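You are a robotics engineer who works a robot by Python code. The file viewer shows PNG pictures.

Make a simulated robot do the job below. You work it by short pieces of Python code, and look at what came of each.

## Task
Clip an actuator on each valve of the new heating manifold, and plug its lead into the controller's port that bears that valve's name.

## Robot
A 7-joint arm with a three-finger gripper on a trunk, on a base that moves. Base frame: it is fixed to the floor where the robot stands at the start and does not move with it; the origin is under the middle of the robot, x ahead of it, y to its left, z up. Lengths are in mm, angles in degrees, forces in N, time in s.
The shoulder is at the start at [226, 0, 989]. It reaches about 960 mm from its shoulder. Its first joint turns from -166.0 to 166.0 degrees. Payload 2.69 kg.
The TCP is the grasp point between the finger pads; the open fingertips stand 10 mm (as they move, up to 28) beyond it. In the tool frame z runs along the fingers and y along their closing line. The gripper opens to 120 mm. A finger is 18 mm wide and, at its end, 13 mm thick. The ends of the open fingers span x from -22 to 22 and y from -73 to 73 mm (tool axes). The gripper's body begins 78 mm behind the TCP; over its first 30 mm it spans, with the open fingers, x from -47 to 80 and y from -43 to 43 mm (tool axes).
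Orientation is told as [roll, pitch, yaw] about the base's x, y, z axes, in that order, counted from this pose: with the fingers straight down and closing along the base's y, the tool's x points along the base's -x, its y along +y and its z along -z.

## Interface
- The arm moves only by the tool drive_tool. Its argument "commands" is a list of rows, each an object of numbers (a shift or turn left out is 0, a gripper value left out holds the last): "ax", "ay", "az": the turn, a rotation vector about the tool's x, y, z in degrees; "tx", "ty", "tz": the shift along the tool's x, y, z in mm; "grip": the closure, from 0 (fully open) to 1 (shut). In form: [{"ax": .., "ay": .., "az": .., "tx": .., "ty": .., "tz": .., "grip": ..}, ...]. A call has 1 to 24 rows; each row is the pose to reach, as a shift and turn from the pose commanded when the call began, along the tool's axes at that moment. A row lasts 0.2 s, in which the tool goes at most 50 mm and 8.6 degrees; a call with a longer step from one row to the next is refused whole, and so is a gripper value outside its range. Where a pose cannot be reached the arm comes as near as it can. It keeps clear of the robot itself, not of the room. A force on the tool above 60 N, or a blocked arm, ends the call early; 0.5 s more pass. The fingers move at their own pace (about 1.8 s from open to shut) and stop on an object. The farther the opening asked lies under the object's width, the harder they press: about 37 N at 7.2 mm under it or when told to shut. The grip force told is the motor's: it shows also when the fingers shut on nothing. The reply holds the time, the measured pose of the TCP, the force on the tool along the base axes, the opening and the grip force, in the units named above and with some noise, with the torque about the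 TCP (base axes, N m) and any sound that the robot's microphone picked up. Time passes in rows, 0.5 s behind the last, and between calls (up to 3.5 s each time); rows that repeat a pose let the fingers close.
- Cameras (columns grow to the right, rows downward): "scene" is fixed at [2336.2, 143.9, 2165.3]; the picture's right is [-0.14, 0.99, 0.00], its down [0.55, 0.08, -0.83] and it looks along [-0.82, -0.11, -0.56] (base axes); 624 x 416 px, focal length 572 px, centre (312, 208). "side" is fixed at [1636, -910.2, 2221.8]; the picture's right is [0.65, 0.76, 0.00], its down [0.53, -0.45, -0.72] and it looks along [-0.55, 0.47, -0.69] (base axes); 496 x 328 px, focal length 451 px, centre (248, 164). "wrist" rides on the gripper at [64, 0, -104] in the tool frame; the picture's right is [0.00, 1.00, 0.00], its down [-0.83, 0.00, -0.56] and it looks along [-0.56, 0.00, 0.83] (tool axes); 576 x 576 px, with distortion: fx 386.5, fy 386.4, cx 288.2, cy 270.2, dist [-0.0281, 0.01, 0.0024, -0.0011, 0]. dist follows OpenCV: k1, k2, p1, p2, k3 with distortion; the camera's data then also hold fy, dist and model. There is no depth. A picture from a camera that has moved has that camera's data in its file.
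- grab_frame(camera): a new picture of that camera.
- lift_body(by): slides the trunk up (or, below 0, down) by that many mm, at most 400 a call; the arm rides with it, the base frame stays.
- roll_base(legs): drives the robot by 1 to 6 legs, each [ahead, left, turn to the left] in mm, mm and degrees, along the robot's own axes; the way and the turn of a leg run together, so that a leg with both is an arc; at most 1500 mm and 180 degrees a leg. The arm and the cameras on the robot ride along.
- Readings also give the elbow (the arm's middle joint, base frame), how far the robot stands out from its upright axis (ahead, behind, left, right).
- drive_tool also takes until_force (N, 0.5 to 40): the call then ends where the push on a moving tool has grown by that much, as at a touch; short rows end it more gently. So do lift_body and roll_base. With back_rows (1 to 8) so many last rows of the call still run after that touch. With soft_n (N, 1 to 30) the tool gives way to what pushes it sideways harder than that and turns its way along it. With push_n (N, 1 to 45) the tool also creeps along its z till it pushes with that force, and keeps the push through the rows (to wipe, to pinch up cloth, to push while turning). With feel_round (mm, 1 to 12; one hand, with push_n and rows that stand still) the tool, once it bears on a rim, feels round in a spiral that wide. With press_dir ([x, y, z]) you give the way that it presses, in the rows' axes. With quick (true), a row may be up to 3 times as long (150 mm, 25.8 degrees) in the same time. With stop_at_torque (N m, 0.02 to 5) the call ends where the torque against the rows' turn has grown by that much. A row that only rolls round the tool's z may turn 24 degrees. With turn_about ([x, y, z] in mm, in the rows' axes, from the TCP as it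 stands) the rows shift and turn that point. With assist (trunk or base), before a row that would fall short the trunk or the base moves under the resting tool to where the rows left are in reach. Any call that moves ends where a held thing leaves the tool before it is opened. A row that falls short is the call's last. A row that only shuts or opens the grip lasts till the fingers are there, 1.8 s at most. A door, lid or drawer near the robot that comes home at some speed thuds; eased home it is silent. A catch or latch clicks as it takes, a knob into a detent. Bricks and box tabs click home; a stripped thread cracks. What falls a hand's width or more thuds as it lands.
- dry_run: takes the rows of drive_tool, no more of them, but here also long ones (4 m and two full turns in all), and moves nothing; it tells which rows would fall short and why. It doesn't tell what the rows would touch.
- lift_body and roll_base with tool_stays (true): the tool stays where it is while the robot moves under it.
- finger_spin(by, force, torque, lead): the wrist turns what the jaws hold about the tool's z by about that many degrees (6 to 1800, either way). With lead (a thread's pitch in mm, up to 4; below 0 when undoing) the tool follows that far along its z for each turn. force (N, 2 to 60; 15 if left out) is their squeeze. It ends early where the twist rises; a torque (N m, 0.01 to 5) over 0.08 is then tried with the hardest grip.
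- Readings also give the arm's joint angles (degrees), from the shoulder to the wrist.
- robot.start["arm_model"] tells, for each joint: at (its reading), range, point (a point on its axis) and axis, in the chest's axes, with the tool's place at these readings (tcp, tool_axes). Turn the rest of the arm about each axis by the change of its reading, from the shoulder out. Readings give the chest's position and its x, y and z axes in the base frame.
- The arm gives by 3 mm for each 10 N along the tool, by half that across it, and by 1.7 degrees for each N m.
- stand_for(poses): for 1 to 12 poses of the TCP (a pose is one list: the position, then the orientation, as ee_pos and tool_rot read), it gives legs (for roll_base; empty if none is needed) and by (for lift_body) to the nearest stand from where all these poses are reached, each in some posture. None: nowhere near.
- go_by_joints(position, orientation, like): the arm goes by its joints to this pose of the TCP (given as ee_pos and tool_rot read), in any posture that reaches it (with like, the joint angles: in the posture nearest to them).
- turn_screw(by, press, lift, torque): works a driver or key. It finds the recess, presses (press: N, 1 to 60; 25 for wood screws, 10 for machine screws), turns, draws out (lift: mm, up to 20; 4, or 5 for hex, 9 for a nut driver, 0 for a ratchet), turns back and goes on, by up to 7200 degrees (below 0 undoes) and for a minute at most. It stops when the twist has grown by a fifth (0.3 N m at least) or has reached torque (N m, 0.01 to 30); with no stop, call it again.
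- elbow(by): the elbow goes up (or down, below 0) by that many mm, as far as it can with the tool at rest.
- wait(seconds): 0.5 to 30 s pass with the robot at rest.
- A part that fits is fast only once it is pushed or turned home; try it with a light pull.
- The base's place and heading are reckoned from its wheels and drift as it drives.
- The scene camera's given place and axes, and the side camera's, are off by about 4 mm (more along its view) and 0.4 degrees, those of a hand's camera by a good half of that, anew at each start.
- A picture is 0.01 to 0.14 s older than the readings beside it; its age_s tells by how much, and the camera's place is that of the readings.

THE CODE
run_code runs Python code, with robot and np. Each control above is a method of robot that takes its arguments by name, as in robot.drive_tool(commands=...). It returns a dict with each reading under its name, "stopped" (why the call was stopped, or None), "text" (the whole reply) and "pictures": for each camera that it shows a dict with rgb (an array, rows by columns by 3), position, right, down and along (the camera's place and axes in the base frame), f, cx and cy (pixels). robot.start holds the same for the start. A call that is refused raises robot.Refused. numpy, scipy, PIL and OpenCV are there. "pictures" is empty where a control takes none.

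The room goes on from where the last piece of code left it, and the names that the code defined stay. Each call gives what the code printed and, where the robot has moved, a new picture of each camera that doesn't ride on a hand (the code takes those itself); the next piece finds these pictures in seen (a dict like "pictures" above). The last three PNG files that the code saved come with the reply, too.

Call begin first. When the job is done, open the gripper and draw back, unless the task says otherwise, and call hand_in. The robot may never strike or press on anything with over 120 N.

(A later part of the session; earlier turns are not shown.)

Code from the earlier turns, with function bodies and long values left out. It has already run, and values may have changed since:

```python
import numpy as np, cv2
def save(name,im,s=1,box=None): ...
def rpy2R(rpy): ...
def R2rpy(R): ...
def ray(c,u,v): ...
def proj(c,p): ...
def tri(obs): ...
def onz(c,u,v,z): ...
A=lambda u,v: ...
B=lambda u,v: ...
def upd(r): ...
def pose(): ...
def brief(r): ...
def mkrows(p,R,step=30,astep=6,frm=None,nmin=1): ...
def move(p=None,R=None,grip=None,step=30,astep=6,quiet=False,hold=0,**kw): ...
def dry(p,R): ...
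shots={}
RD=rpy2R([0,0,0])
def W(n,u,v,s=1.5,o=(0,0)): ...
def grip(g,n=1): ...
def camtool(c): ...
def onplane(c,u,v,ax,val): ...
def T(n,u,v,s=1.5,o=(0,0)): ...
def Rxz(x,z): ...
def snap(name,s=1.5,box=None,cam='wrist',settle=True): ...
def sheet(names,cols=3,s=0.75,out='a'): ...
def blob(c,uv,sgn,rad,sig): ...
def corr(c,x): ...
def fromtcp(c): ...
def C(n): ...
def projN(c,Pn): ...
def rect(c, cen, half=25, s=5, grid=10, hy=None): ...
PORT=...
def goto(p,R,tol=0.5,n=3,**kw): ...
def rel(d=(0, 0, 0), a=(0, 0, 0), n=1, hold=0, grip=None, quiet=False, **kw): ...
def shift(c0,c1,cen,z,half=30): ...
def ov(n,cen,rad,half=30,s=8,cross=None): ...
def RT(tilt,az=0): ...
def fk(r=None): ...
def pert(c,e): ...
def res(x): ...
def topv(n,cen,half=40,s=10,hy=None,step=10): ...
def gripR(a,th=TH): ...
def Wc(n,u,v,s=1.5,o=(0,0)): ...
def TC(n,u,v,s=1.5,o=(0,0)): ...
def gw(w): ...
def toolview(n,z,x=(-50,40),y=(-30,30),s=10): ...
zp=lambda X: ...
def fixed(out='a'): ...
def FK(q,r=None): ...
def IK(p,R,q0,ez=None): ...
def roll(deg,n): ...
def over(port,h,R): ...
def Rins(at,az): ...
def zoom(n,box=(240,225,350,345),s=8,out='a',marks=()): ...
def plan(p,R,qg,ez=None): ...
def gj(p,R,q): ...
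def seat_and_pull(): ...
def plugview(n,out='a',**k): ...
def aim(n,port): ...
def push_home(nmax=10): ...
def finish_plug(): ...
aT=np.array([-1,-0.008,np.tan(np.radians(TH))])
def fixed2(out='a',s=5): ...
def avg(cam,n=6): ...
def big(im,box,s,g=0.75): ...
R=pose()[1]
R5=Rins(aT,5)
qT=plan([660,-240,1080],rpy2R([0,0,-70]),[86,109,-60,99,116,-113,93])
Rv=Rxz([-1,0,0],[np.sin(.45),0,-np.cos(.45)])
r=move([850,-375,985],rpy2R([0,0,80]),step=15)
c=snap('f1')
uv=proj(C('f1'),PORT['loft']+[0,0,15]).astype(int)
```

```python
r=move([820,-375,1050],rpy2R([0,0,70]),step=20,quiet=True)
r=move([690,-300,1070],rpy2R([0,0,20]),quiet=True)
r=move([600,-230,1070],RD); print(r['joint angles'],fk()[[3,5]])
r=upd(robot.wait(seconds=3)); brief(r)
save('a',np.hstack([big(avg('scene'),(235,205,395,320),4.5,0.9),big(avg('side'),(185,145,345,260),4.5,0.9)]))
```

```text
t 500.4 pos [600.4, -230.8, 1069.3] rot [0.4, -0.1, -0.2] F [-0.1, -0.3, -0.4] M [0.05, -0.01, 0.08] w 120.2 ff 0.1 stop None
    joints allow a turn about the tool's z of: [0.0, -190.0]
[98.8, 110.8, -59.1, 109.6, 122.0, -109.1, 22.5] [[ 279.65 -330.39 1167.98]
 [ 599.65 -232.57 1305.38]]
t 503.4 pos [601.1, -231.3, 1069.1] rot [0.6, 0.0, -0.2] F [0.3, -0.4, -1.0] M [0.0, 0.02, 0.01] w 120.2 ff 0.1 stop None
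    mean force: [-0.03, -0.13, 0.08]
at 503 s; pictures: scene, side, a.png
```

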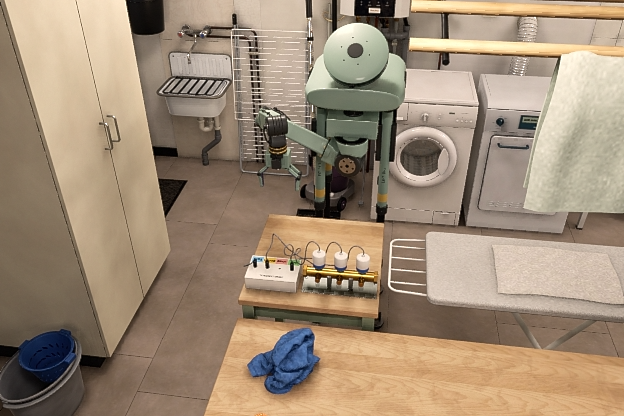

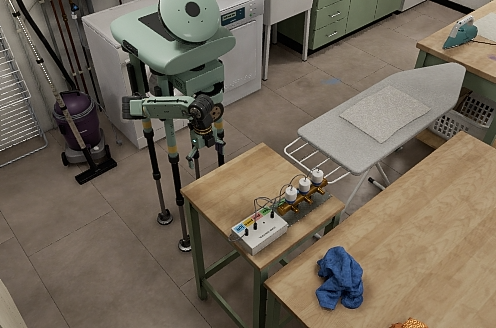

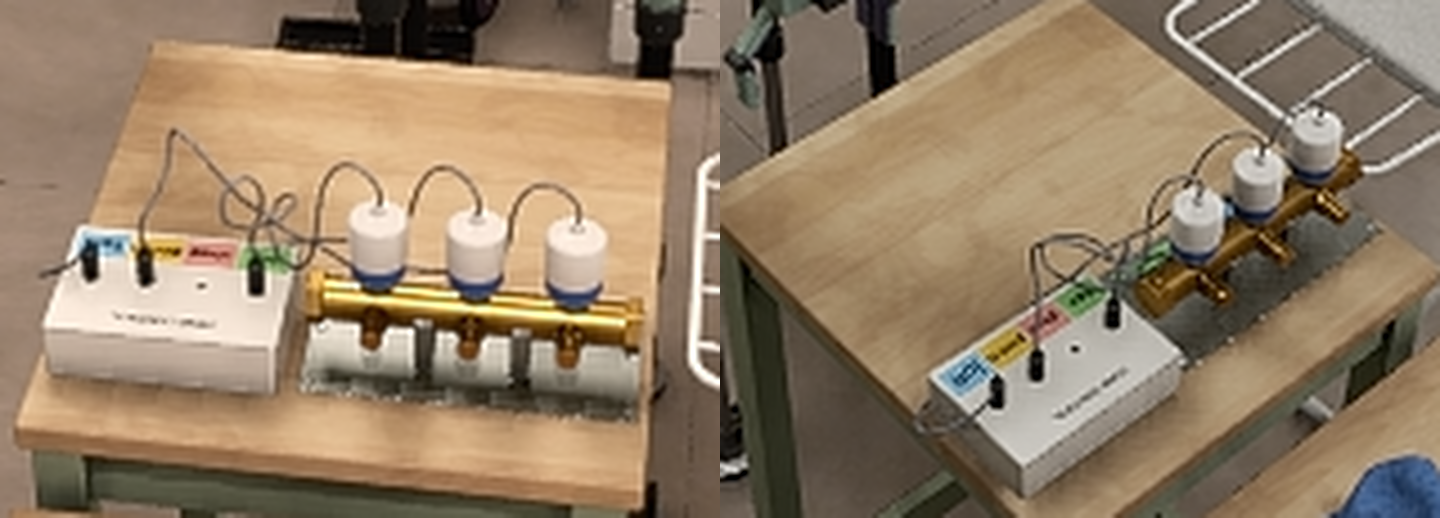

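Request:
hand_in()

```text
Handed in.
```

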